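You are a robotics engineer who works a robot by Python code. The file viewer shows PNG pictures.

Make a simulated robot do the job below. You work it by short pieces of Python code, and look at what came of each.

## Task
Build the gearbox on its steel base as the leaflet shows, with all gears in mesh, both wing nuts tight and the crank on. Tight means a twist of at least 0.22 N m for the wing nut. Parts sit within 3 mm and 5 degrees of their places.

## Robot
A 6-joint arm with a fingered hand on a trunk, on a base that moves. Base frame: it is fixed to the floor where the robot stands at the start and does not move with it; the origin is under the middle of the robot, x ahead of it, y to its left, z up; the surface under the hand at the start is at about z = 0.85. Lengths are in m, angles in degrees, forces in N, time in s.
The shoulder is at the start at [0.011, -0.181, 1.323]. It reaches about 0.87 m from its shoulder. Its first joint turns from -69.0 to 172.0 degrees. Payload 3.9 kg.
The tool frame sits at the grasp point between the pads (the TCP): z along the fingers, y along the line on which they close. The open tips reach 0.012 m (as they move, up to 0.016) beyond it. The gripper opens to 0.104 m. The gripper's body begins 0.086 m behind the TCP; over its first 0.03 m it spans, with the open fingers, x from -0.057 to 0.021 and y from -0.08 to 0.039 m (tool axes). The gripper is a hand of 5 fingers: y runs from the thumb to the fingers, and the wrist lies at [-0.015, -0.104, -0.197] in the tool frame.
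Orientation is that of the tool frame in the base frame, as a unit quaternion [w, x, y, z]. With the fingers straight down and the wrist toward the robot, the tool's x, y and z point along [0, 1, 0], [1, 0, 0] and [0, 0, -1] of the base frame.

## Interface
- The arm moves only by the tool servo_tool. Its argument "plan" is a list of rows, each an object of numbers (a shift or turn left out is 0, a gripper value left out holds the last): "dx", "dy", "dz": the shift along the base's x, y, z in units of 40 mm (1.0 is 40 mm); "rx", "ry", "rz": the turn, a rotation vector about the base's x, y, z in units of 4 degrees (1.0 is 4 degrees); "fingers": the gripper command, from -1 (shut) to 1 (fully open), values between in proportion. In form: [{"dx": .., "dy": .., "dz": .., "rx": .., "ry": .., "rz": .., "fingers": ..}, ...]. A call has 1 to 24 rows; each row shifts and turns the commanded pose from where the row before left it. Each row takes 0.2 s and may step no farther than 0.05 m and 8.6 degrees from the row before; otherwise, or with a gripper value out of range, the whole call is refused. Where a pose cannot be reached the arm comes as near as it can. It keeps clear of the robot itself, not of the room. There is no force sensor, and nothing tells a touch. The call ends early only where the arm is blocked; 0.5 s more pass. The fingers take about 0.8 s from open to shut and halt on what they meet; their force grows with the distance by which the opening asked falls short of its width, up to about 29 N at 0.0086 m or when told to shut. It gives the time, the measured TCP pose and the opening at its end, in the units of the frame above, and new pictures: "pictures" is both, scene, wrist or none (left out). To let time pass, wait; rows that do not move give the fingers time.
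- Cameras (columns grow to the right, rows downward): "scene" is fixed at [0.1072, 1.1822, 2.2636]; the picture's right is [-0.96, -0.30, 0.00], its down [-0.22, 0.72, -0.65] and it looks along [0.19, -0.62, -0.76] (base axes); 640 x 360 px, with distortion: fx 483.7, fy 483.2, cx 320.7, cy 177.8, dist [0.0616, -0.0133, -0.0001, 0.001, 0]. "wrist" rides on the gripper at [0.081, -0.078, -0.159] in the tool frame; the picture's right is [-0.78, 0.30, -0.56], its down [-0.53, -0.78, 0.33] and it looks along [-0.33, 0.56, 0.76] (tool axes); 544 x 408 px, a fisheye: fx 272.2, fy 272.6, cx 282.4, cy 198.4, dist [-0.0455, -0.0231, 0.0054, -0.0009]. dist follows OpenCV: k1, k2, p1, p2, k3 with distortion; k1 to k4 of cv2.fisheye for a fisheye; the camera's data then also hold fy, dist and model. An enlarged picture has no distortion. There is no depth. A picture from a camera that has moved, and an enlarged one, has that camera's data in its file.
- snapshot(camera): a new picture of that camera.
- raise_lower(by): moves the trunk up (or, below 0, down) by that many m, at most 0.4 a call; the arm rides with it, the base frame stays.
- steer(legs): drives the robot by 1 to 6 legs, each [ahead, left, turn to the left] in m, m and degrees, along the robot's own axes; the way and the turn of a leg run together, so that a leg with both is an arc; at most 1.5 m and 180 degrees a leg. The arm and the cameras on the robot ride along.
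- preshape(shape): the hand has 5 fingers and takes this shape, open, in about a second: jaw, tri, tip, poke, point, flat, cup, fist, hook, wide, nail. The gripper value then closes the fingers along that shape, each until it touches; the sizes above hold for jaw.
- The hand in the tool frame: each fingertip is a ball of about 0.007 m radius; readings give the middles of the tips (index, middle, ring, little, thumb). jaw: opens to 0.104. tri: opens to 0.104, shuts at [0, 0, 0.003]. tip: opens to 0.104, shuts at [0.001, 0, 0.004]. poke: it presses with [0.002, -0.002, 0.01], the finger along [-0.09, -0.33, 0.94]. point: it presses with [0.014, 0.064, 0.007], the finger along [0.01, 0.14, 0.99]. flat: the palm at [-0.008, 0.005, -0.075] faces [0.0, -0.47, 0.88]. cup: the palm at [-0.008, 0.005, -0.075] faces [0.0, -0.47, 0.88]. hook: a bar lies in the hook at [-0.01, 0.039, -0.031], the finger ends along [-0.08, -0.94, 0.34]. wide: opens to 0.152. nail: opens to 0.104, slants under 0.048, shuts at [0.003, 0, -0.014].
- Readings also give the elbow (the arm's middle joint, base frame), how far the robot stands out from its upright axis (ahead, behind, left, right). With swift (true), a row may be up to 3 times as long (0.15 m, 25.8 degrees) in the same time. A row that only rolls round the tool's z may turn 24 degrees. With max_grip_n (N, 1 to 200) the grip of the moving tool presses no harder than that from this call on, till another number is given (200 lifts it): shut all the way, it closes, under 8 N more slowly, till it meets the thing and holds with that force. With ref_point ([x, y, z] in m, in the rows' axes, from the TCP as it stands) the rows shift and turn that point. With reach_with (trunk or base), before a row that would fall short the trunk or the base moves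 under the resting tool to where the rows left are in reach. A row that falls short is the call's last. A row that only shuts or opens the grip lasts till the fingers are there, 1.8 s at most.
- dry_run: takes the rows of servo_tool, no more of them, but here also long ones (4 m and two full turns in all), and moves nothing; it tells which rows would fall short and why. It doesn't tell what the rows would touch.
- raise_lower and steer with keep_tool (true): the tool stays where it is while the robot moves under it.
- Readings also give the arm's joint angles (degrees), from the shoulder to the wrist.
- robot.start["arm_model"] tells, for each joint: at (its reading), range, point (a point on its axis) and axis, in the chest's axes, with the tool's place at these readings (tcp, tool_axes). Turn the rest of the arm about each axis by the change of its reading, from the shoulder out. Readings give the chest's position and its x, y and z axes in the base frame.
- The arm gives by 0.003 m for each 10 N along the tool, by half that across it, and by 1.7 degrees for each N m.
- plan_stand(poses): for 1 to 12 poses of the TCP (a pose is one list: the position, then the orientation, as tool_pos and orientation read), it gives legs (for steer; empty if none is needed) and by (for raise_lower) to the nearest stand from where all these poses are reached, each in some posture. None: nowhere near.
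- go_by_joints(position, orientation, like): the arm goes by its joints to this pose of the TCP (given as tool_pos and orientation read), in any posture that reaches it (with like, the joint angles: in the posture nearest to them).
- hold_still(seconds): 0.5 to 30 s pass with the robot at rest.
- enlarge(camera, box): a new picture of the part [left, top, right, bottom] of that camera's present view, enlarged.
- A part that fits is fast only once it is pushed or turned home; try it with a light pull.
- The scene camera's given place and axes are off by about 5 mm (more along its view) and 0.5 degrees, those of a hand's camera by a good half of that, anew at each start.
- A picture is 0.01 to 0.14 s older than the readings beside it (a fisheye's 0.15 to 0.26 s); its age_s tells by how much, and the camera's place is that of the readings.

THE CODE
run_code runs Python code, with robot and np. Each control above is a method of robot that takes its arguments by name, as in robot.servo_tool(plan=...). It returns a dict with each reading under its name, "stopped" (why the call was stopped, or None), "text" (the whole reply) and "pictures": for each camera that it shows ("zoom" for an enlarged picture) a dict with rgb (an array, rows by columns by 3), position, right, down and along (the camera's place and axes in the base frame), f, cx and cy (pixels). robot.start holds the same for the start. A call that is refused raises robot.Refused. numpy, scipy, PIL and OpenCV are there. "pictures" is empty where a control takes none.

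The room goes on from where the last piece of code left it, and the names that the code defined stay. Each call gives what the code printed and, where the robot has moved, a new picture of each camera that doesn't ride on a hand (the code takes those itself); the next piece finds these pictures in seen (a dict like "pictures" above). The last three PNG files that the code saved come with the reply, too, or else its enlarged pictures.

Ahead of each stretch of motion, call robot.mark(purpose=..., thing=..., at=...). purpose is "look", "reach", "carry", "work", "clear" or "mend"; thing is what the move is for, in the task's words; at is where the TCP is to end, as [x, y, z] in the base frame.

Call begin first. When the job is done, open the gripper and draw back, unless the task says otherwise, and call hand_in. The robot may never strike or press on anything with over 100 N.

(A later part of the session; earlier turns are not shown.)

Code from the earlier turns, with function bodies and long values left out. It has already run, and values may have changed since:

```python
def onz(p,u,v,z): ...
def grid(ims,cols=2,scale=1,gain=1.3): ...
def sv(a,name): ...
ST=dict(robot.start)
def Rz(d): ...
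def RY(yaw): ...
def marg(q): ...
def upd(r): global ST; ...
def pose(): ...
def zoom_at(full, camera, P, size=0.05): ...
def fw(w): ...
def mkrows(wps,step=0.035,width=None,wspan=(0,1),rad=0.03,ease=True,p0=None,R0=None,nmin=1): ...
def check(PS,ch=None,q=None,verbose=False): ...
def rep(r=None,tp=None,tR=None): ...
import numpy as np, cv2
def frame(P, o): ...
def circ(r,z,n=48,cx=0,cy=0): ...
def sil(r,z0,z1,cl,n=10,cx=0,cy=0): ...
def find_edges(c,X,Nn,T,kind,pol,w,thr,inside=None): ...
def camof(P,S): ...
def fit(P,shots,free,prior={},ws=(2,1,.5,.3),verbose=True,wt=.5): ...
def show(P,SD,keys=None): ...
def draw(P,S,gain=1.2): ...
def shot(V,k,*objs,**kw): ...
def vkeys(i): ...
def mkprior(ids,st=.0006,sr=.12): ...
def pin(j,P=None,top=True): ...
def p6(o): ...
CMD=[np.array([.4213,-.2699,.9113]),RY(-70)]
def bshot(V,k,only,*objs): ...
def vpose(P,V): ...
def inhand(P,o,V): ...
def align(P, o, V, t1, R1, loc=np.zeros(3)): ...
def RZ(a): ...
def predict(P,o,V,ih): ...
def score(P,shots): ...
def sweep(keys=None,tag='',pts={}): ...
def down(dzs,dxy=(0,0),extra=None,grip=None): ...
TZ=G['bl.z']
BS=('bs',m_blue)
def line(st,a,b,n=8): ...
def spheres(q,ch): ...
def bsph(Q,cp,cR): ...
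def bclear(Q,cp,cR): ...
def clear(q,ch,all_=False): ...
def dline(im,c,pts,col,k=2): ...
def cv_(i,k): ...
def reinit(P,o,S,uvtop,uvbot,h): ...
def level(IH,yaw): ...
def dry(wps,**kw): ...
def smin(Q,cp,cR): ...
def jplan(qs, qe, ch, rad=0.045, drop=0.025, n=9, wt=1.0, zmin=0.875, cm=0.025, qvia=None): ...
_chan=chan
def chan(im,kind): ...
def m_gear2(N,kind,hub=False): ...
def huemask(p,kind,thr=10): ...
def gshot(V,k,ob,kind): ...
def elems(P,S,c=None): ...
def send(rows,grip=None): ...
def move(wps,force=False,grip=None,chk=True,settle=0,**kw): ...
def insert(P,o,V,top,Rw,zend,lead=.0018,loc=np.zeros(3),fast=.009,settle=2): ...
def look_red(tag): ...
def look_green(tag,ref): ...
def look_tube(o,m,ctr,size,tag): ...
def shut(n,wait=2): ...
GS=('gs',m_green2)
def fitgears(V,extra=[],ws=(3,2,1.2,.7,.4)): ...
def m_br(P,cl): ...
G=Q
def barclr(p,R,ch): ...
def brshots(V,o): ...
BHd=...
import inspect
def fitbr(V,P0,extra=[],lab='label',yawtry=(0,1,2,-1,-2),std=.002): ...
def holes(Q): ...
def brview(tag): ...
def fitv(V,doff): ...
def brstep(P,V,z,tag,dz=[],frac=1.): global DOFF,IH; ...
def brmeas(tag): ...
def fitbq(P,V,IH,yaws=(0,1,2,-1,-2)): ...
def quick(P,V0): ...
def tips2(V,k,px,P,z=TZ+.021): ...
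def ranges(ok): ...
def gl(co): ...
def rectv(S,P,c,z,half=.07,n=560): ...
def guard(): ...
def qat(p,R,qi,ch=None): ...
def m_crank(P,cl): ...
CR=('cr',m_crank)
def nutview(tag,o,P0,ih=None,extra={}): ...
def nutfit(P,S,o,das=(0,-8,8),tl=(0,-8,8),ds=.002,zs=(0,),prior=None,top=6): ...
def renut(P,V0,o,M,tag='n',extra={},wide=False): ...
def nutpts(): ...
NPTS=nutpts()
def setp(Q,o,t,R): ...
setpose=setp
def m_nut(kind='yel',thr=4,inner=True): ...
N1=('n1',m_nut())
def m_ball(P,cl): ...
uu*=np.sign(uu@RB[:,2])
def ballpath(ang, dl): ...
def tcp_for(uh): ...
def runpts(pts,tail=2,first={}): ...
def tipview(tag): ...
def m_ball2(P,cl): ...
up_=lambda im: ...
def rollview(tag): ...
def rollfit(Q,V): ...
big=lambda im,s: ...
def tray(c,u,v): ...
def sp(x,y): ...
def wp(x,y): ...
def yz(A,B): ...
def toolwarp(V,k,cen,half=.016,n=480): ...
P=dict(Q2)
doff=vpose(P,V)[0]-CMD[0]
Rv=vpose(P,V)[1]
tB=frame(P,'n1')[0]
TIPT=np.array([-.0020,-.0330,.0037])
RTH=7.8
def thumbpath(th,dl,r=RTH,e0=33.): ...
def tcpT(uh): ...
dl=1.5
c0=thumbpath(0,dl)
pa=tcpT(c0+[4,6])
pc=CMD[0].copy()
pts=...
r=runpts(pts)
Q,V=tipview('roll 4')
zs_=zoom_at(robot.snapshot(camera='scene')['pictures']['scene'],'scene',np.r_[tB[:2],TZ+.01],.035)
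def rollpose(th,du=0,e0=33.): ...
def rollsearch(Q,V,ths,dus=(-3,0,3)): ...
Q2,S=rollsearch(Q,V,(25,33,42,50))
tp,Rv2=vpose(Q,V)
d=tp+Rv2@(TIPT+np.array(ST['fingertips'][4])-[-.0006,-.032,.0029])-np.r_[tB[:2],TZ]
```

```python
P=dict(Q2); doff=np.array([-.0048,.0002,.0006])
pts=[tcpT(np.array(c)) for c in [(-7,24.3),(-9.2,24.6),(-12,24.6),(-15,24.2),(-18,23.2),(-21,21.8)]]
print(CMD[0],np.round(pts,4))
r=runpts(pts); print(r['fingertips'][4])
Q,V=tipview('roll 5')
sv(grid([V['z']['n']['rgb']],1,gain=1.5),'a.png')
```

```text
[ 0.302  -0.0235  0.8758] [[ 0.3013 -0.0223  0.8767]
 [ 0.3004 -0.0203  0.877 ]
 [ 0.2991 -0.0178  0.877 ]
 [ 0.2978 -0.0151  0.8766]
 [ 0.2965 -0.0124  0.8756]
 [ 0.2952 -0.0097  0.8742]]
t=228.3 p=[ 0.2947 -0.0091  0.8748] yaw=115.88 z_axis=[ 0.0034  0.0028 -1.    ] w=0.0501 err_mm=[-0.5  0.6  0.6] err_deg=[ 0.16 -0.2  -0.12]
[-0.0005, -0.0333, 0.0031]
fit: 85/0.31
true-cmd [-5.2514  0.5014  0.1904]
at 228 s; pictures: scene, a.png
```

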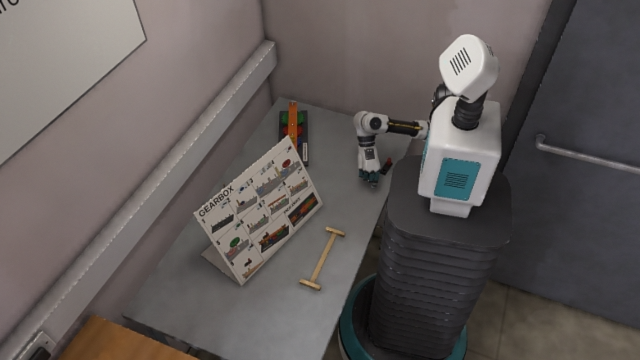

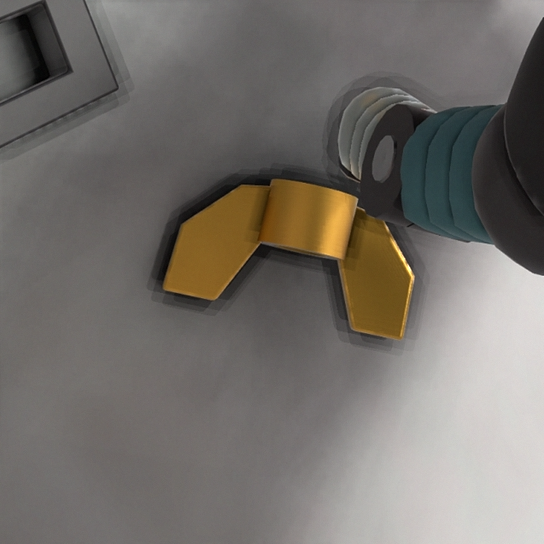

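```python
def freesearch(Q,V,cands,key='n'):
    S=shot(V,key,N1); best=[]
    for t,R in cands:
        Q1=dict(Q); setpose(Q1,'n1',t,R)
        try: Q1,SD=fit(Q1,[S],p6('n1'),{'n1.z':(Q1['n1.z'],.0007)},ws=(3,2,1,.5),verbose=False)
        except Exception: continue
        best.append((score(Q1,[S]),Q1))
    best.sort(key=lambda b:-b[0]); Q1=best[0][1]; score(Q1,[S]); t,R=frame(Q1,'n1'); d=t-np.r_[tB[:2],TZ]
    print([int(b[0]) for b in best[:5]],np.round(t,4),'B u,lat,h',d@uu*1e3,d@np.cross(uu,[0,0,1.])*1e3,d[2]*1e3,'elev',np.degrees(np.arcsin(R[2,2])),'roll',np.degrees(np.arcsin(R[2,0])),'dir',np.degrees(np.arctan2(R[1,0],R[0,0])),'low',((NPTS@R.T+t)[:,2].min()-TZ)*1e3)
    return Q1,S
c=camof(Q,shot(V,'n')); b_=onz(c,312,205,TZ+.013); print(b_)
cands=[]
for th in (0,33):
    t,R=rollpose(th)
    for a in (5,15,25):
        for rl in (-12,0,12):
            R1=Rz(a)@R@Rz(rl); cands.append((np.r_[b_[:2]-R1[:2,2]*.003,t[2]],R1))
Q2,S=freesearch(Q,V,cands)
zs_=zoom_at(robot.snapshot(camera='scene')['pictures']['scene'],'scene',np.r_[tB[:2],TZ+.01],.05)
sv(grid([draw(Q2,S),zs_['rgb']],2,gain=1.4),'a.png')
```

```text
[ 0.3086 -0.0543  0.8623]
[54, 43, 41, 40, 32] [ 0.3082 -0.0508  0.8577] B u,lat,h -9.087442073860915 4.0647094519729645 8.462132042215021 elev -1.276118953700441 roll -17.275093060258968 dir -145.05778860924855 low 0.059391837955113935
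at 228 s; pictures: a.png
```

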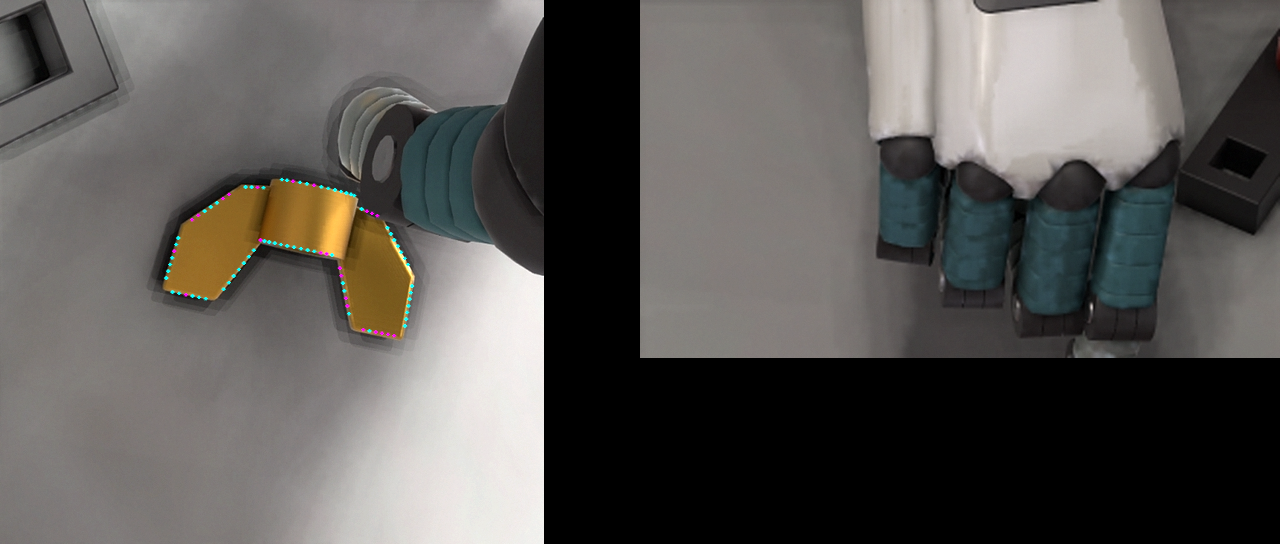

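```python
P=dict(Q2); tB,RB=frame(P,'n1'); uu=np.r_[RB[:2,2],0]; uu/=np.linalg.norm(uu); doff=np.array([-.0050,.0003,.0004]); Rv=vpose(P,V)[1]
pc=CMD[0].copy(); d=pc+doff+Rv@TIPT-np.r_[tB[:2],TZ]; print('now',d@uu*1e3,d@np.cross(uu,[0,0,1.])*1e3,d[2]*1e3)
pts=[tcpT(np.array(c)) for c in [(-9,26),(-1,27.5),(1.8,26),(1.8,23.4),(1.8,22.5),(0,22.5),(-2.5,22.4),(-5,22.0),(-6.5,21.5)]]
r=runpts(pts); print(r['fingertips'][4])
Q,V=tipview('roll 6')
def rollpose(al,du=0,rl=0):
    al=np.radians(al); n=np.array([-np.sin(al),np.cos(al)]); a=np.array([np.cos(al),np.sin(al)]); B=8.2*n
    zz=uu*a[0]+[0,0,a[1]]; xx=np.cross(uu,[0,0,1.]); return np.r_[tB[:2],TZ]+uu*(B[0]+du)/1e3+[0,0,B[1]/1e3],np.c_[xx,np.cross(zz,xx),zz]@Rz(rl)
print(rollpose(0,0,17)[1],RB)
sv(grid([V['z']['n']['rgb']],1,gain=1.5),'a.png')
```

```text
now -11.319951645044931 -5.7693562109809795 21.565166167942685
t=231.0 p=[ 0.2914 -0.0155  0.8748] yaw=115.77 z_axis=[ 0.0035  0.0028 -1.    ] w=0.0489 err_mm=[-1.8  1.5  0.6] err_deg=[ 0.16 -0.2  -0.23]
[0.0004, -0.0304, 0.0028]
fit: 85/0.27
true-cmd [-5.9887  1.4264  1.3238]
[[-0.7801  0.2385  0.5784]
 [-0.5531  0.1691 -0.8157]
 [-0.2924 -0.9563  0.    ]] [[-0.7828  0.23    0.5783]
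 [-0.5469  0.1892 -0.8155]
 [-0.297  -0.9546 -0.0223]]
at 232 s; pictures: scene, a.png
```

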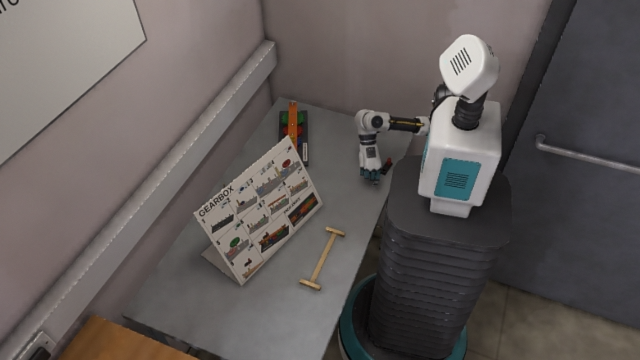

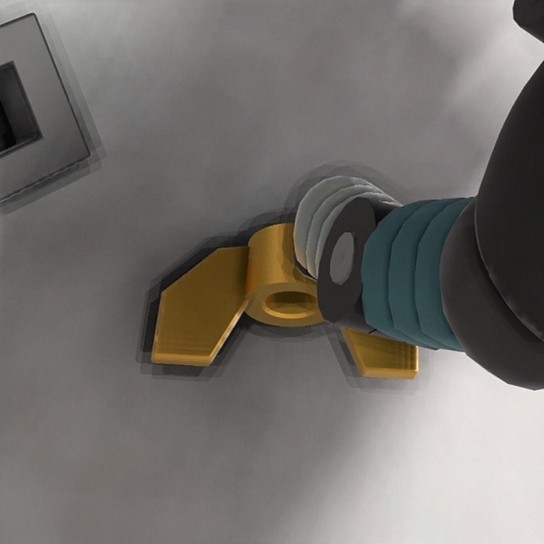

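```python
cands=[]
for al in (25,35,45):
    for du in (-2,1):
        for a in (0,10):
            t,R=rollpose(al,du,17); cands.append((t,Rz(a)@R))
Q2,S=freesearch(Q,V,cands)
tp,Rv2=vpose(Q,V); d=tp+Rv2@(TIPT+np.array(ST['fingertips'][4])-[-.0006,-.032,.0029])-np.r_[tB[:2],TZ]; print('thumb u,lat,h',d@uu*1e3,d@np.cross(uu,[0,0,1.])*1e3,d[2]*1e3)
t,R=frame(Q2,'n1'); print('axis az',np.degrees(np.arctan2(R[1,2],R[0,2])),'thumb in nut',R.T@(d+np.r_[tB[:2],TZ]-t)*1e3)
sv(grid([draw(Q2,S)],1,gain=1.4),'a.png')
```

```text
[60, 58, 57, 53, 53] [ 0.3063 -0.049   0.8565] B u,lat,h -2.5722811089966413 0.4989588420222348 7.181464525959469 elev 24.647616222769066 roll -19.185951661593307 dir -137.4318516201436 low -0.258197987770159
thumb u,lat,h -9.70918378408947 0.8667022478841153 22.72145926713087
axis az -56.61897539461509 thumb in nut [ -5.6106 -16.1581   0.0093]
at 232 s; pictures: a.png
```

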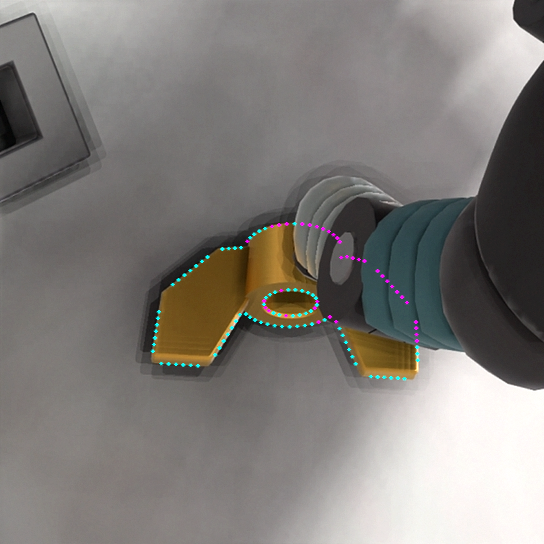

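```python
P=dict(Q2)
pts=[tcpT(np.array(c)) for c in [(-8,21.0),(-9.5,20.2),(-10.8,19.1),(-11.8,17.8),(-12.8,16.4),(-14,15.2)]]
r=runpts(pts); print(r['fingertips'][4])
Q,V=tipview('roll 7')
sv(grid([V['z']['n']['rgb']],1,gain=1.5),'a.png')
```

```text
t=234.0 p=[ 0.2876 -0.0102  0.8684] yaw=115.88 z_axis=[ 0.0034  0.0028 -1.    ] w=0.0505 err_mm=[-1.3  0.6  0.5] err_deg=[ 0.16 -0.2  -0.12]
[0.0011, -0.0339, 0.0033]
fit: 86/0.33
true-cmd [-5.6235  1.388   0.3783]
at 234 s; pictures: scene, a.png
```

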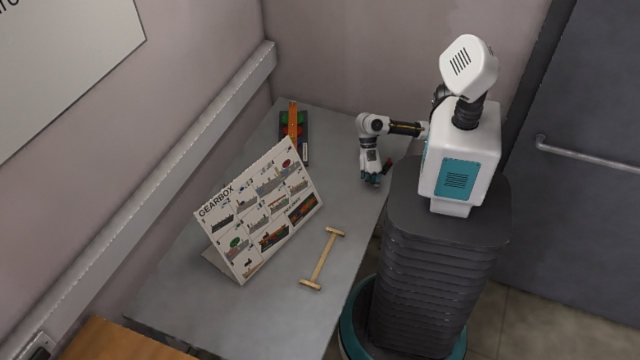

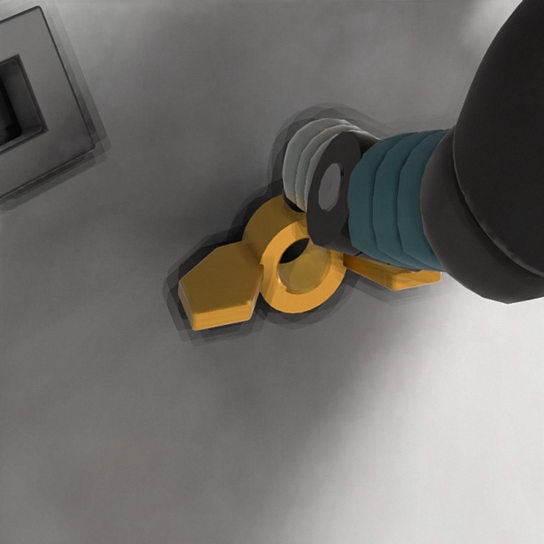

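```python
cands=[]
for al in (55,68,80):
    for du in (3,7):
        for a in (0,10):
            t,R=rollpose(al,du,17); cands.append((t,Rz(a)@R))
Q2,S=freesearch(Q,V,cands)
t,R=frame(Q2,'n1'); print('axis az',np.degrees(np.arctan2(R[1,2],R[0,2])))
sv(grid([draw(Q2,S)],1,gain=1.4),'a.png')
```

```text
[68, 66, 64, 62, 62] [ 0.3071 -0.0494  0.8526] B u,lat,h -1.7706687315387726 0.04953137636174355 3.3312177305681034 elev 65.0977273494492 roll -9.330077030340547 dir -125.105003362503 low -0.11690005111553159
axis az -55.831491520172975
at 234 s; pictures: a.png
```

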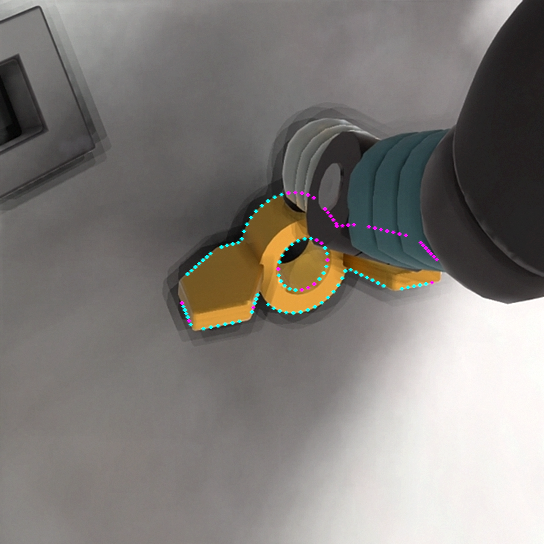

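```python
P=dict(Q2)
pts=[tcpT(np.array(c)) for c in [(-16,14.4),(-19,14),(-23,16)]]
cn=np.r_[tB[:2],TZ]+uu*(-.0025)
YG=120
hov=cn+RY(YG)@[-.016,0,0]-RY(YG)@[-.002,-.0012,0]+[0,0,.038]-doff
q,e,c=qat(hov,RY(YG),np.array(ST['joint angles'],float)); print(hov,np.round(q),c)
q,e,c=qat(hov-[0,0,.02],RY(YG),q); print(np.round(q),c)
rows=[];p=CMD[0]
for x in pts: d=(x-p)/.04; rows.append(dict(dx=float(d[0]),dy=float(d[1]),dz=float(d[2]))); p=x
rows2,PS=mkrows([(p+[0,0,.017]-uu*.002,CMD[1]),(hov,RY(YG))],p0=p,R0=CMD[1],step=.018,rad=.006,width=.03,wspan=(.45,1))
assert check(PS)
r,ok=send(rows+rows2+[{'dz':0}]*2); CMD[:]=PS[-1]; rep(r,*CMD); print(r['fingertips'])
Q,V=tipview('upright'); 
cands=[(cn+[dx,dy,0],Rz(a)) for a in (50,58,66) for dx,dy in ((0,0),(.002,-.003),(-.002,.003))]
Q2,S=freesearch(Q,V,cands)
sv(grid([draw(Q2,S)],1,gain=1.4),'a.png')
```

```text
[ 0.3233 -0.041   0.8869] [  -9.   37.    0.  122.   77. -106.  -84.] (0.09, 'wall:elbow')
[  -9.   34.    0.  119.   73. -107.  -88.] (0.106, 'wall:elbow')
check: err 0.0000 margin 9 maxstep 3 (0.09, 'wall:elbow') [  -9.   37.    0.  122.   77. -106.  -84.]
t=236.7 p=[ 0.3209 -0.0398  0.8862] yaw=120.02 z_axis=[-0.0005  0.0019 -1.    ] w=0.0287 err_mm=[-2.4  1.2 -0.7] err_deg=[0.11 0.03 0.02]
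[[0.0007, 0.0212, 0.004], [-0.0093, -0.0045, -0.0468], [-0.0249, -0.007, -0.055], [-0.0358, -0.0078, -0.0617], [0.0, -0.0226, 0.0027]]
fit: 116/0.33
true-cmd [-5.515   0.7934  0.6265]
[75, 75, 72, 71, 70] [ 0.3074 -0.0484  0.8493] B u,lat,h -2.453448967559239 -0.7274272759520443 0.026229760060392238 elev 88.66107120136547 roll 1.1892924946138066 dir 56.39906040626264 low -0.16511832287491313
at 237 s; pictures: scene, a.png
```

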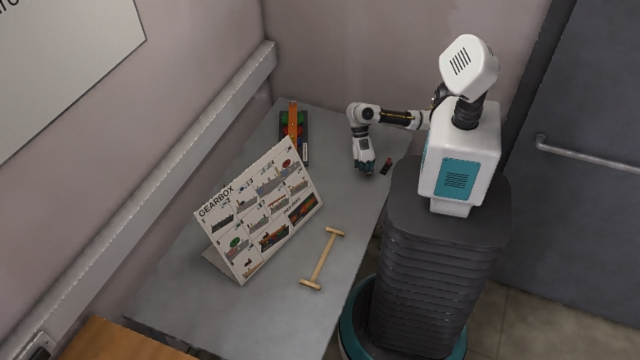

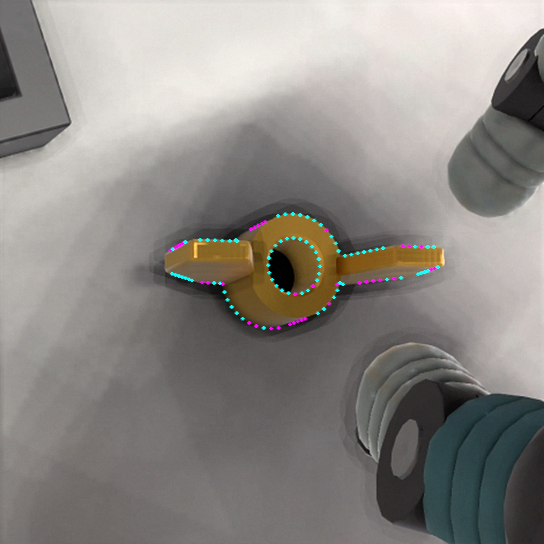

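```python
P=dict(Q2); P.update({'n1.z':TZ,'n1.rx':0,'n1.ry':0}); P,SD=fit(P,[S],['n1.x','n1.y','n1.a'],{},ws=(1,.5)); show(P,SD)
tp,Rv=vpose(P,V); doff=tp-CMD[0]; cn=frame(P,'n1')[0]
PIN=np.array([-.0013,-.0011,.0045])
pg=cn+Rv@[-.0137,0,0]+[0,0,.013]-Rv@PIN-doff; print(pg-CMD[0])
robot.mark(purpose='reach',thing='wing nut',at=[float(x) for x in pg])
r=move([(pg+[0,0,.008],CMD[1]),(pg,CMD[1])],step=.008,rad=.004)
r=upd(robot.servo_tool(plan=[{'fingers':fw(.019),'dz':0},{'fingers':fw(.012),'dz':0},{'fingers':fw(.006),'dz':0},{'fingers':-1},{'dz':0},{'dz':0},{'dz':0}],max_grip_n=12)); rep(r,*CMD); print(r['fingertips'])
def nutview(tag,o=None,P0=None,extra={}):
    p,R=pose(); pts={'n':(p+R@[.013,0,.006],.032)}; pts.update(extra); return sweep(tag=tag,pts=pts)
V=nutview('wing pinched',extra={'cr':([.252,-.095,.865],.05)})
for i in range(3): P['v%s.%d'%(V['id'],i)]=float((CMD[0]+doff-V['pose'][0])[i])
pr=mkprior([V['id']],.001,.1); pr={k:((P.get(k,0),v[1]) if k.startswith('v') else v) for k,v in pr.items()}
P,SD=fit(P,[shot(V,'cr',CR)],vkeys(V['id']),pr,ws=(2,1,.6,.4))
Q2,S=freesearch(P,V,[(cn+[dx,dy,0],Rz(a)) for a in (24,32,40) for dx,dy in ((0,0),(-.001,-.002),(.002,-.002))])
t,R=inhand(Q2,'n1',V); print('in tool',np.round(t*1e3,2),'axis',np.round(np.degrees(R[:2,2]),2),'wing',round(np.degrees(np.arctan(R[1,0]/R[0,0])),1))
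sv(grid([draw(Q2,S),S['p']['rgb']],2,gain=1.2),'a.png')
```

```text
fit: 81/0.19
n1.x=307.17(0.06) n1.y=-48.42(0.07) n1.a=56.96(0.24)
[-0.0004 -0.0011 -0.0207]
check: err 0.0000 margin 8 maxstep 2 (0.091, 'wall:elbow') [  -9.   34.    0.  119.   73. -107.  -88.]
t=237.8 p=[ 0.3215 -0.0424  0.867 ] yaw=120.02 z_axis=[-0.0005  0.0019 -1.    ] w=0.0286 err_mm=[-1.4 -0.3  0.8] err_deg=[0.11 0.03 0.02]
t=240.2 p=[ 0.3215 -0.0423  0.8671] yaw=120.02 z_axis=[-0.0005  0.0019 -1.    ] w=0.0061 err_mm=[-1.4 -0.2  0.9] err_deg=[0.11 0.03 0.02]
[[0.0019, 0.0058, 0.0031], [-0.0094, -0.0032, -0.0575], [-0.0247, -0.0058, -0.0642], [-0.0364, -0.0061, -0.0684], [0.0003, -0.0069, 0.0024]]
fit: 130/0.34
[57, 57, 56, 56, 55] [ 0.309  -0.0501  0.8497] B u,lat,h -0.0850855964509649 -1.0650910575535877 0.43384647204425253 elev 87.73079020730415 roll -0.7384045488019947 dir 37.17491918537454 low 0.10984756880949575
in tool [11.75 -2.85 16.95] axis [-0.43  2.27] wing -7.2
at 240 s; pictures: scene, a.png
```

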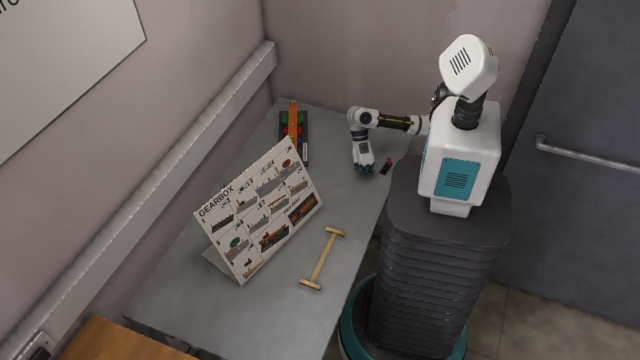

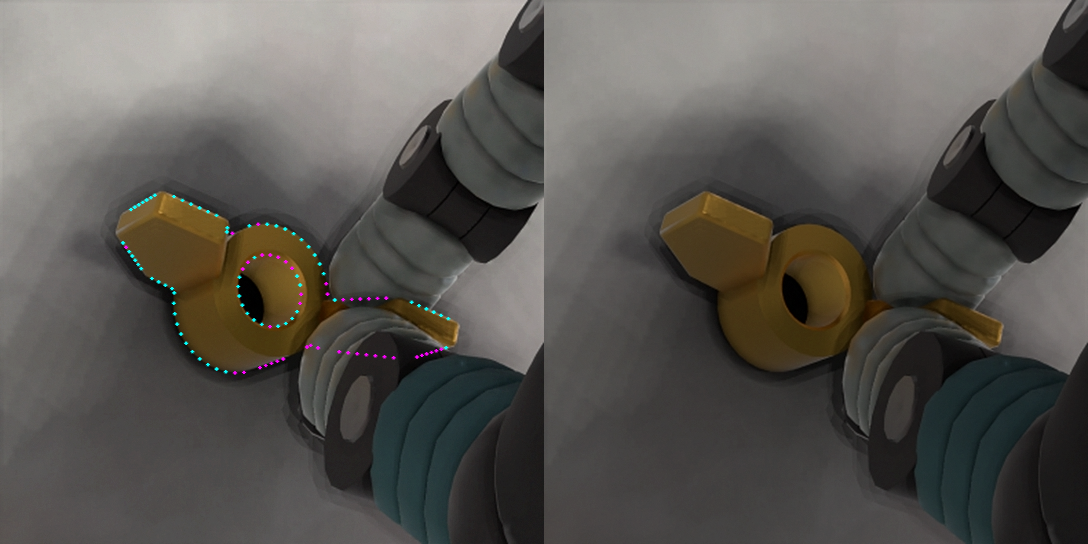

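```python
P=dict(Q2); robot.mark(purpose='carry',thing='wing nut',at=[float(x) for x in pin(1)+[0.014,0,.016]])
p0_=CMD[0].copy()
r=move([(p0_+[0,0,.006],CMD[1]),(p0_+[.03,0,.010],RY(116))],step=.012,rad=.005,settle=2)
P,V,S=renut(P,V,'n1',N1)
upd(robot.hold_still(seconds=1.)); P,V,S=renut(P,V,'n1',N1)
sv(grid([draw(P,S),S['p']['rgb']],2),'a.png')
```

```text
check: err 0.0000 margin 7 maxstep 2 (0.102, 'wall:elbow') [  -4.   33.    0.  116.   74. -108.  -85.]
t=241.7 p=[ 0.3511 -0.0412  0.8754] yaw=115.77 z_axis=[ 0.0004 -0.0019 -1.    ] w=0.0061 err_mm=[-1.8  0.9 -0.8] err_deg=[-0.11 -0.03 -0.23]
fit: 74/0.27
in tool [11.86 -3.37 16.63] axis [0.55 3.06] wing -7.4 0.0061 [[0.0019, 0.0058, 0.0031], [-0.0092, -0.0024, -0.0595]] [0.0003, -0.0069, 0.0024]
fit: 69/0.22
in tool [11.79 -3.35 16.73] axis [0.65 3.14] wing -7.4 0.0061 [[0.0019, 0.0058, 0.0031], [-0.0092, -0.0024, -0.0595]] [0.0003, -0.0069, 0.0024]
at 243 s; pictures: scene, a.png
```

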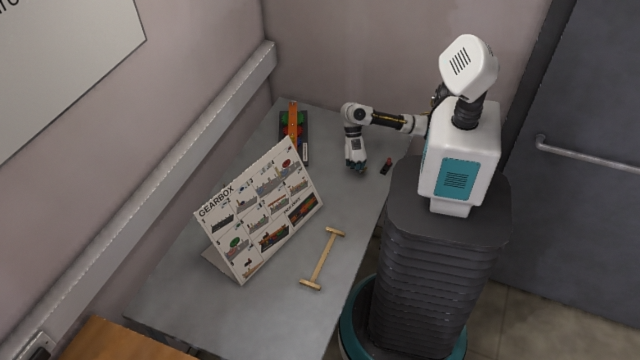

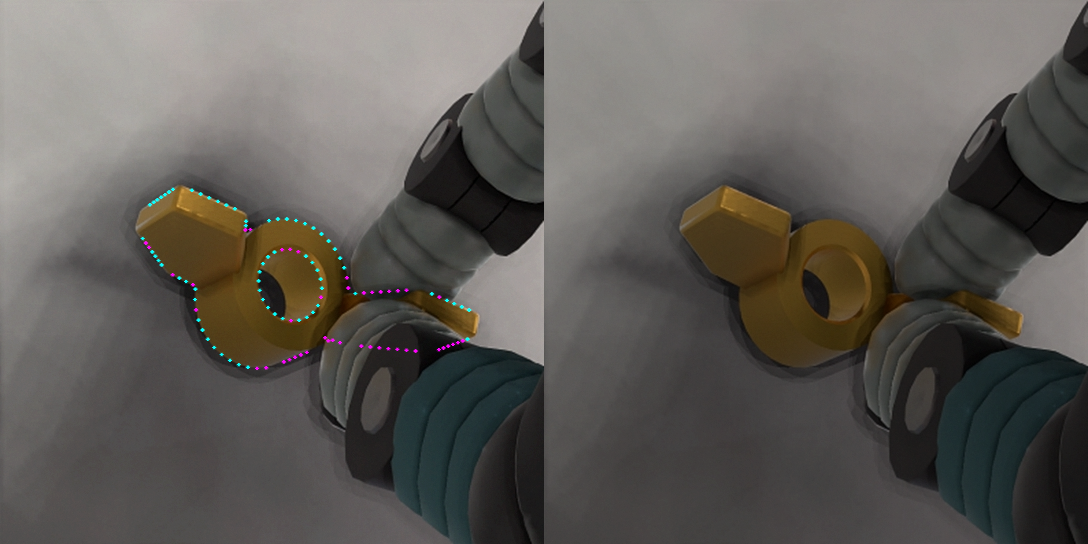

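```python
IH=inhand(P,'n1',V); Y0=102
def nutpose(IH,yaw,t): R=level(IH,yaw); return t-R@IH[0],R
qc=np.array(ST['joint angles'],float); DOFF=np.array([-.001,.002,.0007])
q=qc
for yw in (108,105,102,90,60,30,20,15,10,5):
    p,R=nutpose(IH,yw,pin(1)-[0,0,.003]); q,e,c=qat(p,R,q); print(yw,np.round(q),round(e,4),c,round(marg(q)))
ph,Rh=nutpose(IH,Y0,pin(1)+[0,0,.007]); ph=ph-DOFF
W=[(np.array([.45,-.04,.93]),level(IH,109)),(ph+[-.05,-.002,.008],level(IH,104)),(ph+[-.012,0,.006],Rh),(ph,Rh)]
rows,PS=mkrows(W,p0=CMD[0],R0=CMD[1],step=.03,rad=.02); check(PS); print(len(rows))
for p,R in PS: print(np.round(p+R@IH[0],3))
```

```text
108 [  58.   13.    0.   36.   45. -109. -105.] 0.0 (0.058, 'leaf:hand') 6
105 [  56.   13.    0.   41.   47. -109. -101.] 0.0 (0.058, 'leaf:hand') 6
102 [  54.   14.    0.   45.   49. -109.  -97.] 0.0 (0.059, 'leaf:hand') 6
90 [  46.   16.    0.   58.   53. -105.  -83.] 0.0 (0.063, 'leaf:hand') 10
60 [ 32.  19.   0.  81.  51. -90. -51.] 0.0 (0.079, 'leaf:hand') 25
30 [ 22.  16.   0.  95.  32. -80. -21.] 0.0 (0.086, 'table:elbow') 35
20 [ 20.  13.   0.  97.  23. -78. -12.] 0.0 (0.078, 'leaf:cam') 36
15 [ 20.  12.   0.  98.  18. -78.  -7.] 0.0 (0.069, 'leaf:cam') 35
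10 [ 19.  10.   0.  99.  13. -77.  -3.] 0.0 (0.059, 'leaf:cam') 33
5 [ 19.   8.   0.  99.   8. -77.   1.] 0.0 (0.05, 'leaf:cam') 31
check: err 0.0194 margin 0 maxstep 11 (0.06, 'leaf:hand') [  54.   14.    0.   46.   49. -110.  -96.]
12
[ 0.344 -0.05   0.859]
[ 0.352 -0.05   0.864]
[ 0.37  -0.049  0.874]
[ 0.395 -0.048  0.888]
[ 0.42  -0.047  0.902]
[ 0.446 -0.045  0.914]
[ 0.473 -0.04   0.922]
[ 0.501 -0.036  0.93 ]
[ 0.529 -0.031  0.937]
[ 0.557 -0.027  0.943]
[ 0.585 -0.024  0.944]
[ 0.603 -0.023  0.941]
[ 0.611 -0.023  0.937]
at 243 s; pictures: none, as the robot has not moved
```

```python
Y0=100; ph,Rh=nutpose(IH,Y0,pin(1)+[0,0,.007]); ph=ph-DOFF
W=[(np.array([.40,-.045,.91]),level(IH,104)),(np.array([.47,-.04,.94]),level(IH,98)),(ph+[-.05,-.002,.008],level(IH,98)),(ph+[-.012,0,.006],Rh),(ph,Rh)]
rows,PS=mkrows(W,p0=CMD[0],R0=CMD[1],step=.03,rad=.02)
if check(PS):
    r=move(W,step=.03,rad=.02,settle=2)
    def studpts(): return {'label':([.575,-.065,.863],.06),'yel':(pin(2)+[0,0,.03],.03),'bl':([G['bs.x'],G['bs.y'],.875],.045),'b':(np.r_[pin(1)[:2],.917],.04),'st':(pin(1)-[0,0,.005],.016)}
    doff=DOFF.copy(); ih=IH; V=VS1=nutview('nut over stud1',extra=studpts()); print(V['z'].keys())
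    for i in range(3): P['v%s.%d'%(V['id'],i)]=float((CMD[0]+doff-V['pose'][0])[i])
    predict(P,'n1',V,IH)
    sv(grid([cv2.resize(V['full']['rgb'],None,fx=1.33,fy=1.33),draw(P,shot(V,'n',N1)),draw(P,shot(V,'b',BHd)),draw(P,bshot(V,'label',['label'])),draw(P,bshot(V,'st',['p1','t1']))],3,gain=1.2),'a.png')
```

```text
check: err 0.0000 margin 1 maxstep 12 (0.06, 'leaf:hand') [  53.   15.    0.   49.   50. -109.  -93.]
check: err 0.0000 margin 1 maxstep 12 (0.06, 'leaf:hand') [  53.   15.    0.   49.   50. -109.  -93.]
t=246.4 p=[ 0.6216 -0.0179  0.9549] yaw=99.87 z_axis=[-0.0227  0.0542 -0.9983] w=0.0061 err_mm=[-1.1  0.9  0.7] err_deg=[ 0.12  0.12 -0.13]
dict_keys(['n', 'label', 'yel', 'bl', 'b', 'st'])
at 246 s; pictures: scene
```

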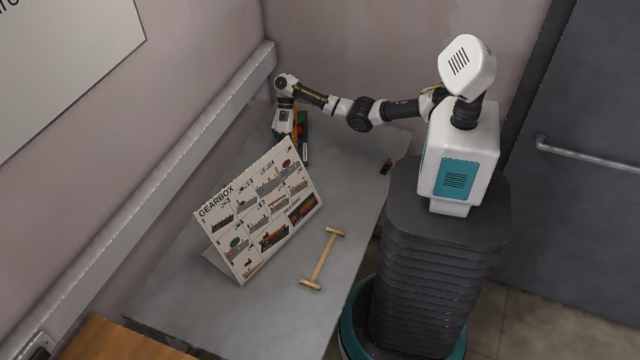

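```python
sv(grid([draw(P,shot(V,'n',N1)),draw(P,shot(V,'b',BHd)),draw(P,bshot(V,'label',['label'])),draw(P,bshot(V,'st',['p1','t1'])),V['z']['yel']['rgb'],V['full']['rgb']],3,gain=1.2),'b.png')
```

```text
at 246 s; pictures: b.png
```

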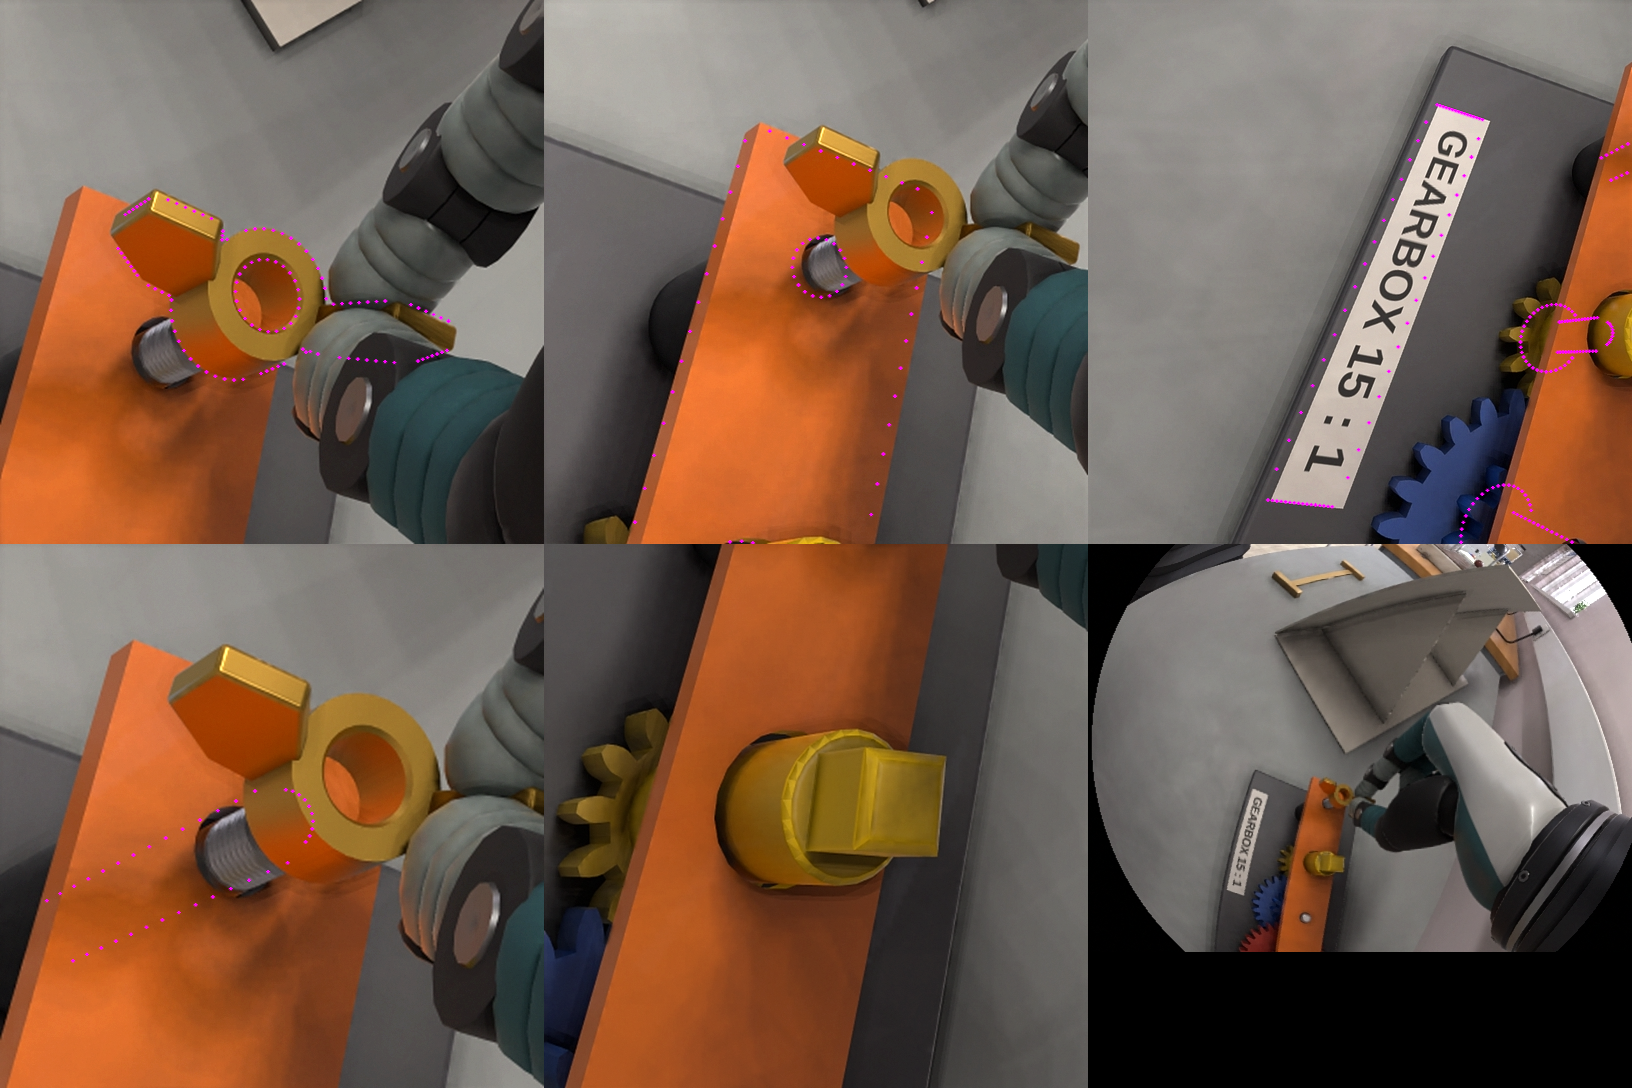

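```python
_chan0=_chan
def _chan(rgb,kind):
    if kind=='gold':
        a=rgb.astype(np.float32); return 2*(a[...,1]-.47*a[...,0]-.53*a[...,2])
    return _chan0(rgb,kind)
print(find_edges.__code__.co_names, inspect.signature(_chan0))
def m_nutB(P,cl):
    E=m_nut('gold',4)(P,cl); h=P['nh']; t=P['nt']/2
    g=circ(P.get('nrt',.0078),h-.0003,40); u=cl[:2]/np.linalg.norm(cl[:2])
    E.append(dict(name='topn',g=g,kind='gold',pol=1,thr=4,vis=lambda:(g[1][:,:2]@u>.1)&(np.abs(g[0][:,1])>.003)))
    for e in E:
        if e['name']=='in': e['kind']='gold'; e['pol']=-1
    return E
N1B=('n1',m_nutB); N2B=('n2',m_nutB)
def m_stud(j):
    def m(P,cl):
        return [dict(name='ss',g=sil(P['rpin'],P['h%d'%j]-.0135,P['h%d'%j]-.003,cl,8,P['s%d'%j]),sil=True,kind='org',pol=-1,thr=6)]
    return ('B',m)
def fitstud(P,V,j=1,keys=('b','yel')):
    sh=[bshot(V,'label',['label'])] if 'label' in V['z'] and j==1 else []
    sh+=[shot(V,k,BHd) for k in keys if k in V['z']]
    if 'bl' in V['z']: sh.append(shot(V,'bl',BS))
    if 'gs' in V['z']: sh.append(gshot(V,'gs',GS,'green'))
    fr=vkeys(V['id'])+['bq.x','bq.y','bs.a']; pr=mkprior([V['id']],.002,.15); pr={k:((P.get(k,0),v[1]) if k.startswith('v') else v) for k,v in pr.items()}
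    pr.update({'bq.x':(G['bq.x'],.0003),'bq.y':(G['bq.y'],.0003),'bs.a':(G['bs.a'],.01)})
    P,SD=fit(P,sh,fr,pr,ws=(3,2,1.2,.7,.4)); show(P,SD); print('true-cmd',(vpose(P,V)[0]-CMD[0])*1e3); return P,sh
for k in p6('bq'): P[k]=G[k]
P,sh=fitstud(P,V)
predict(P,'n1',V,IH); S=shot(V,'n',N1B); P['nrt']=.0078
P,SD=fit(P,[S],p6('n1')+['nrt'],{'n1.z':(P['n1.z'],.0003),'nrt':(.0078,.0005)},ws=(2,1,.6,.4)); show(P,SD)
def nutrep(P,V,o,j):
    t,R=inhand(P,o,V); tw,Rw_=frame(P,o)
    print('in tool',np.round(t*1e3,2),'axis',np.round(np.degrees(R[:2,2]),2),'wing',round(np.degrees(np.arctan(R[1,0]/R[0,0])),1),'| vs stud top',np.round((tw-pin(j))*1e3,2),'tilt',np.round(np.degrees(Rw_[:2,2]),2),'dir',round(np.degrees(P[o+'.a']),1))
nutrep(P,V,'n1',1)
sv(grid([draw(P,S)]+[draw(P,s) for s in sh]+[draw(P,shot(V,'st',m_stud(1)))],3,gain=1.1),'a.png')
```

```text
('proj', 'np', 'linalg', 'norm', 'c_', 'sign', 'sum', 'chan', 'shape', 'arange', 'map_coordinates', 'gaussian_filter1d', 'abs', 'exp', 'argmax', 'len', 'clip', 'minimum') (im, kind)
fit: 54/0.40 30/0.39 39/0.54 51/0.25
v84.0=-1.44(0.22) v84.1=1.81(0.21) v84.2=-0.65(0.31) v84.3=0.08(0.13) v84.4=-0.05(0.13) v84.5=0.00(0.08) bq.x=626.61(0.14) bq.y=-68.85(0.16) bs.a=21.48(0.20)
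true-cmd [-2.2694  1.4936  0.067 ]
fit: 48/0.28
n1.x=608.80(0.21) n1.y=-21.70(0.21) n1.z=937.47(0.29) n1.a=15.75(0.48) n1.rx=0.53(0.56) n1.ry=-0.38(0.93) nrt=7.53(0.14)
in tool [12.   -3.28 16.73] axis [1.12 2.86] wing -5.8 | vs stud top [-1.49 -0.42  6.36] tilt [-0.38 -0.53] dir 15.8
at 246 s; pictures: a.png
```

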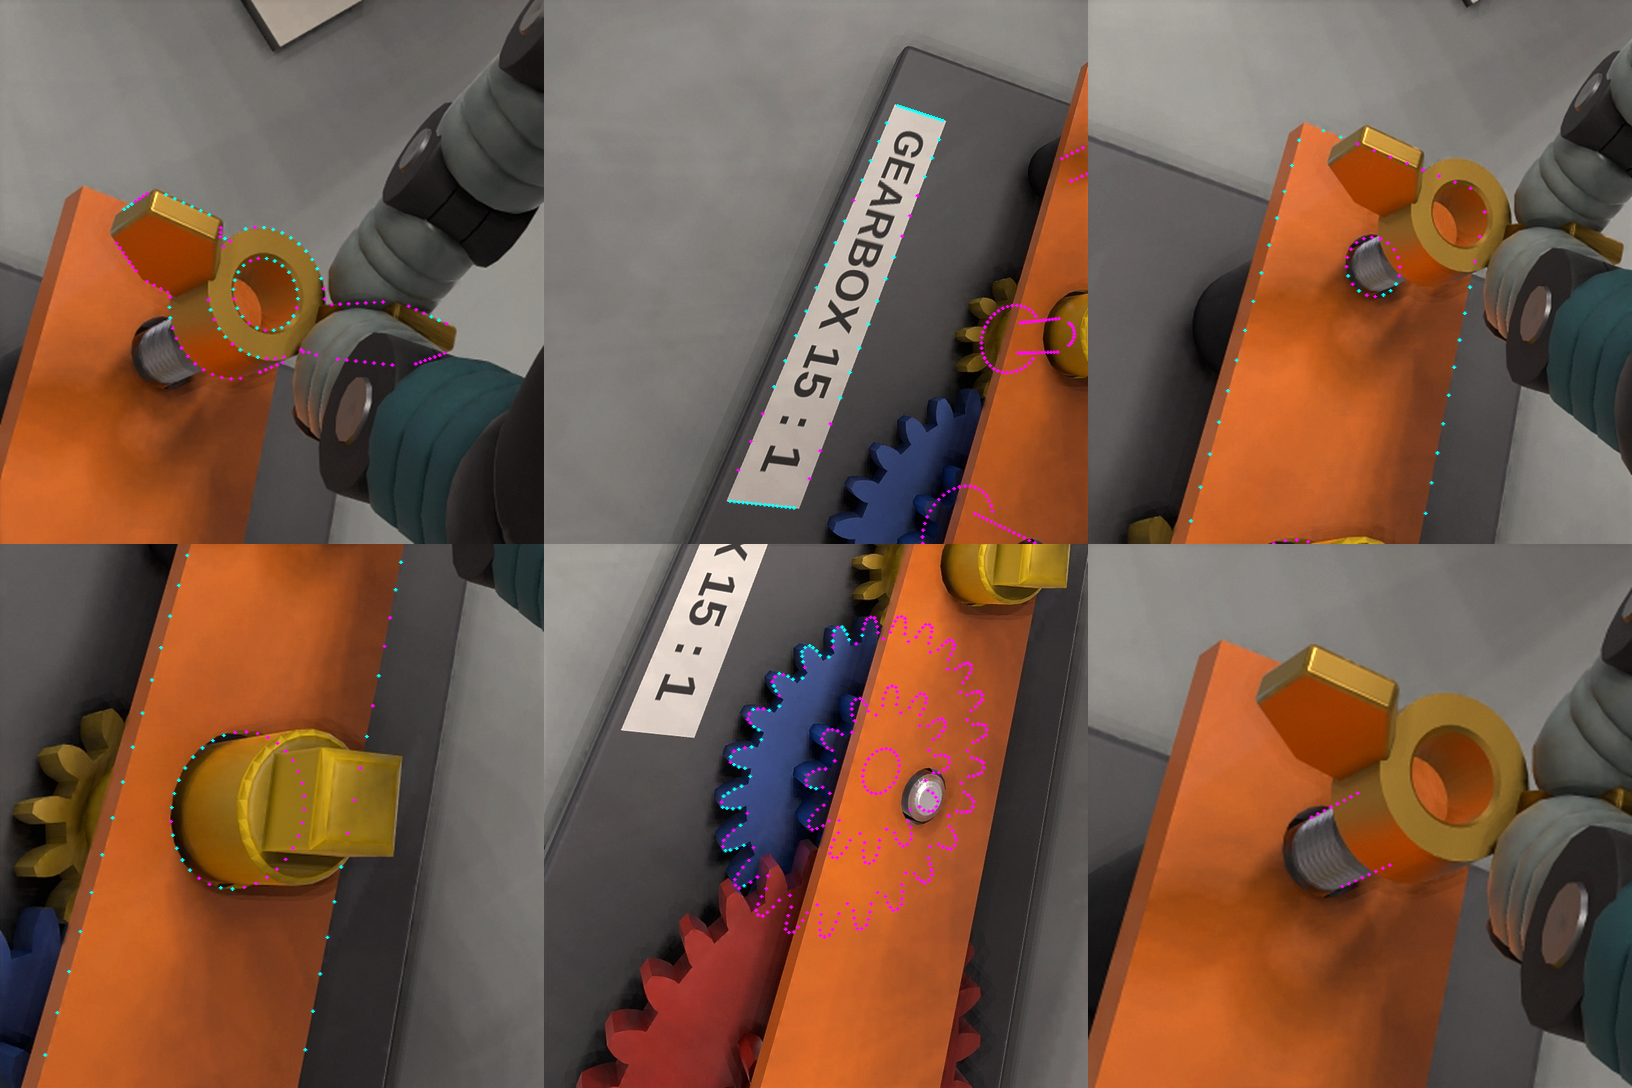

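```python
G['nrt']=P['nrt']
def studlook(P,V0,o,M,j,tag,pts,keys=('b','yel'),zs=.001):
    global doff
    ih=inhand(P,o,V0); V=nutview(tag,extra=pts); Q=dict(P)
    for i in range(3): Q['v%s.%d'%(V['id'],i)]=float((CMD[0]+doff-V['pose'][0])[i])
    Q,sh=fitstud(Q,V,j,keys); predict(Q,o,V,ih); S=shot(V,'n',M)
    Q,SD=fit(Q,[S],p6(o),{o+'.z':(Q[o+'.z'],zs)},ws=(2,1,.6,.4)); nutrep(Q,V,o,j); print(ST['fingertips'][0],ST['fingertips'][4],ST['width'])
    sv(grid([draw(Q,S),S['p']['rgb'],draw(Q,shot(V,'st',m_stud(j)))],3,gain=1.1),'a%d.png'%V['id']); return Q,V
doff=vpose(P,V)[0]-CMD[0]
p1_,R1_=align(P,'n1',V,pin(1)+[0,0,.0015],RZ(P['n1.a']))
rows,PS=mkrows([(p1_,R1_)],p0=CMD[0],R0=CMD[1],nmin=2,step=.008)
dz=[0,.001,.001,.001,.001]
r,ok=send(rows+[{'dz':-d/.04} for d in dz]+[{'dz':0}]*2); CMD[:]=[p1_-[0,0,sum(dz)],R1_]; rep(r,*CMD)
P,V=studlook(P,V,'n1',N1B,1,'nut on tip',studpts(),zs=.0005)
```

```text
t=248.2 p=[ 0.6228 -0.0177  0.9456] yaw=99.98 z_axis=[-0.0279  0.0437 -0.9987] w=0.0061 err_mm=[-1.5  0.5  0.4] err_deg=[ 0.05  0.03 -0.  ]
fit: 54/0.39 33/0.50 43/0.60 49/0.19
v85.0=-2.29(0.20) v85.1=2.00(0.19) v85.2=0.37(0.27) v85.3=0.08(0.13) v85.4=-0.03(0.13) v85.5=-0.05(0.09) bq.x=626.53(0.13) bq.y=-68.79(0.16) bs.a=21.49(0.20)
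true-cmd [-2.8619  1.6621  0.8732]
fit: 48/0.48
in tool [12.02 -3.36 16.64] axis [0.9  3.11] wing -5.7 | vs stud top [-0.61  0.05 -1.59] tilt [0.2  0.38] dir 15.7
[0.0019, 0.0058, 0.0031] [0.0005, -0.0074, 0.0019] 0.0061
at 248 s; pictures: scene, a85.png
```

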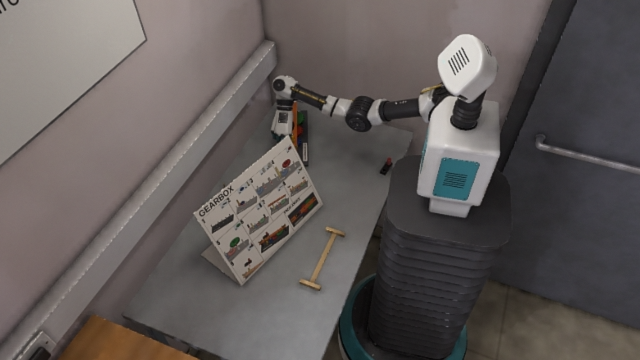

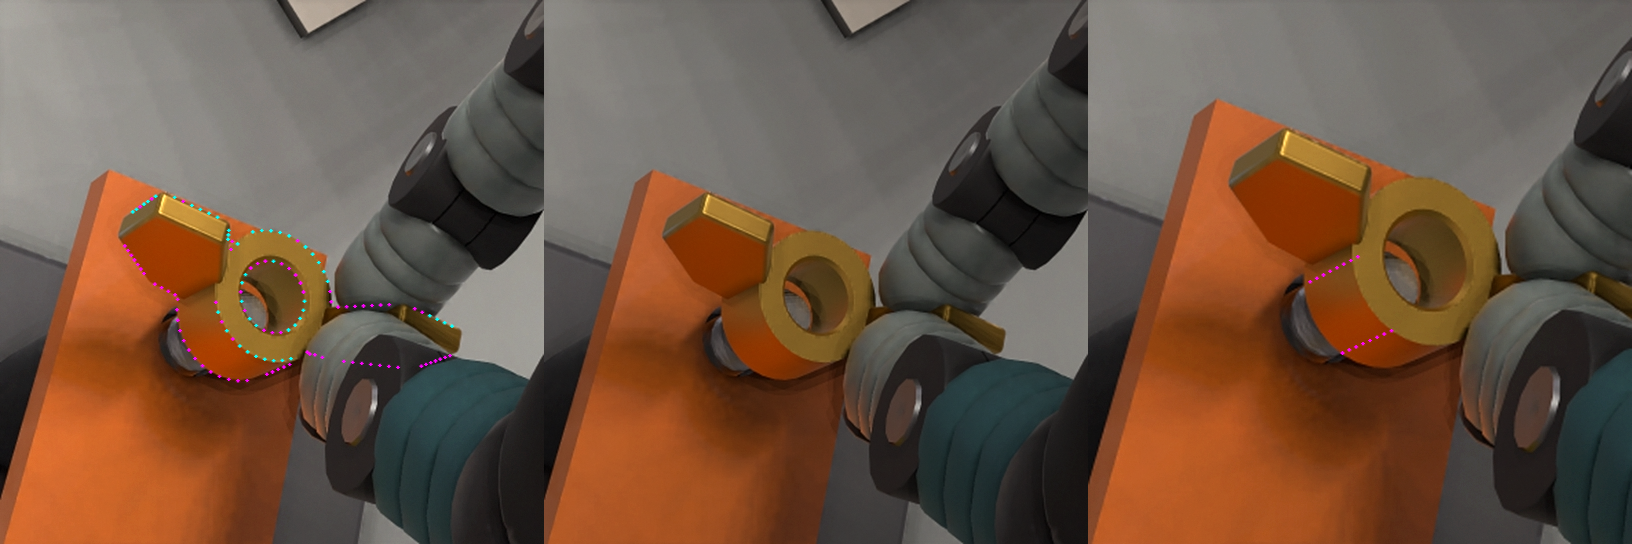

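```python
doff=vpose(P,V)[0]-CMD[0]
r=down([-.0008,-.0007,-.0005],dxy=(.0004,0),extra=[{'dz':0}]*2)
P,V=studlook(P,V,'n1',N1B,1,'nut on tip 2',studpts(),zs=.0005)
```

```text
t=249.3 p=[ 0.6233 -0.0168  0.9434] yaw=99.98 z_axis=[-0.0279  0.0437 -0.9987] w=0.0064 err_mm=[-1.4  1.4  0.2] err_deg=[ 0.05  0.03 -0.  ]
fit: 47/0.36 31/0.43 39/0.63 57/0.20
v86.0=-1.24(0.21) v86.1=2.13(0.18) v86.2=0.33(0.29) v86.3=0.09(0.13) v86.4=-0.02(0.13) v86.5=-0.05(0.09) bq.x=626.57(0.13) bq.y=-68.78(0.17) bs.a=21.44(0.20)
true-cmd [-2.9232  1.921   0.7552]
fit: 49/0.38
in tool [12.16 -3.36 16.59] axis [0.71 3.13] wing -5.8 | vs stud top [-0.44  0.28 -3.64] tilt [0.51 0.39] dir 15.8
[0.0019, 0.0061, 0.0022] [0.0005, -0.0074, 0.0019] 0.0064
at 249 s; pictures: scene, a86.png
```

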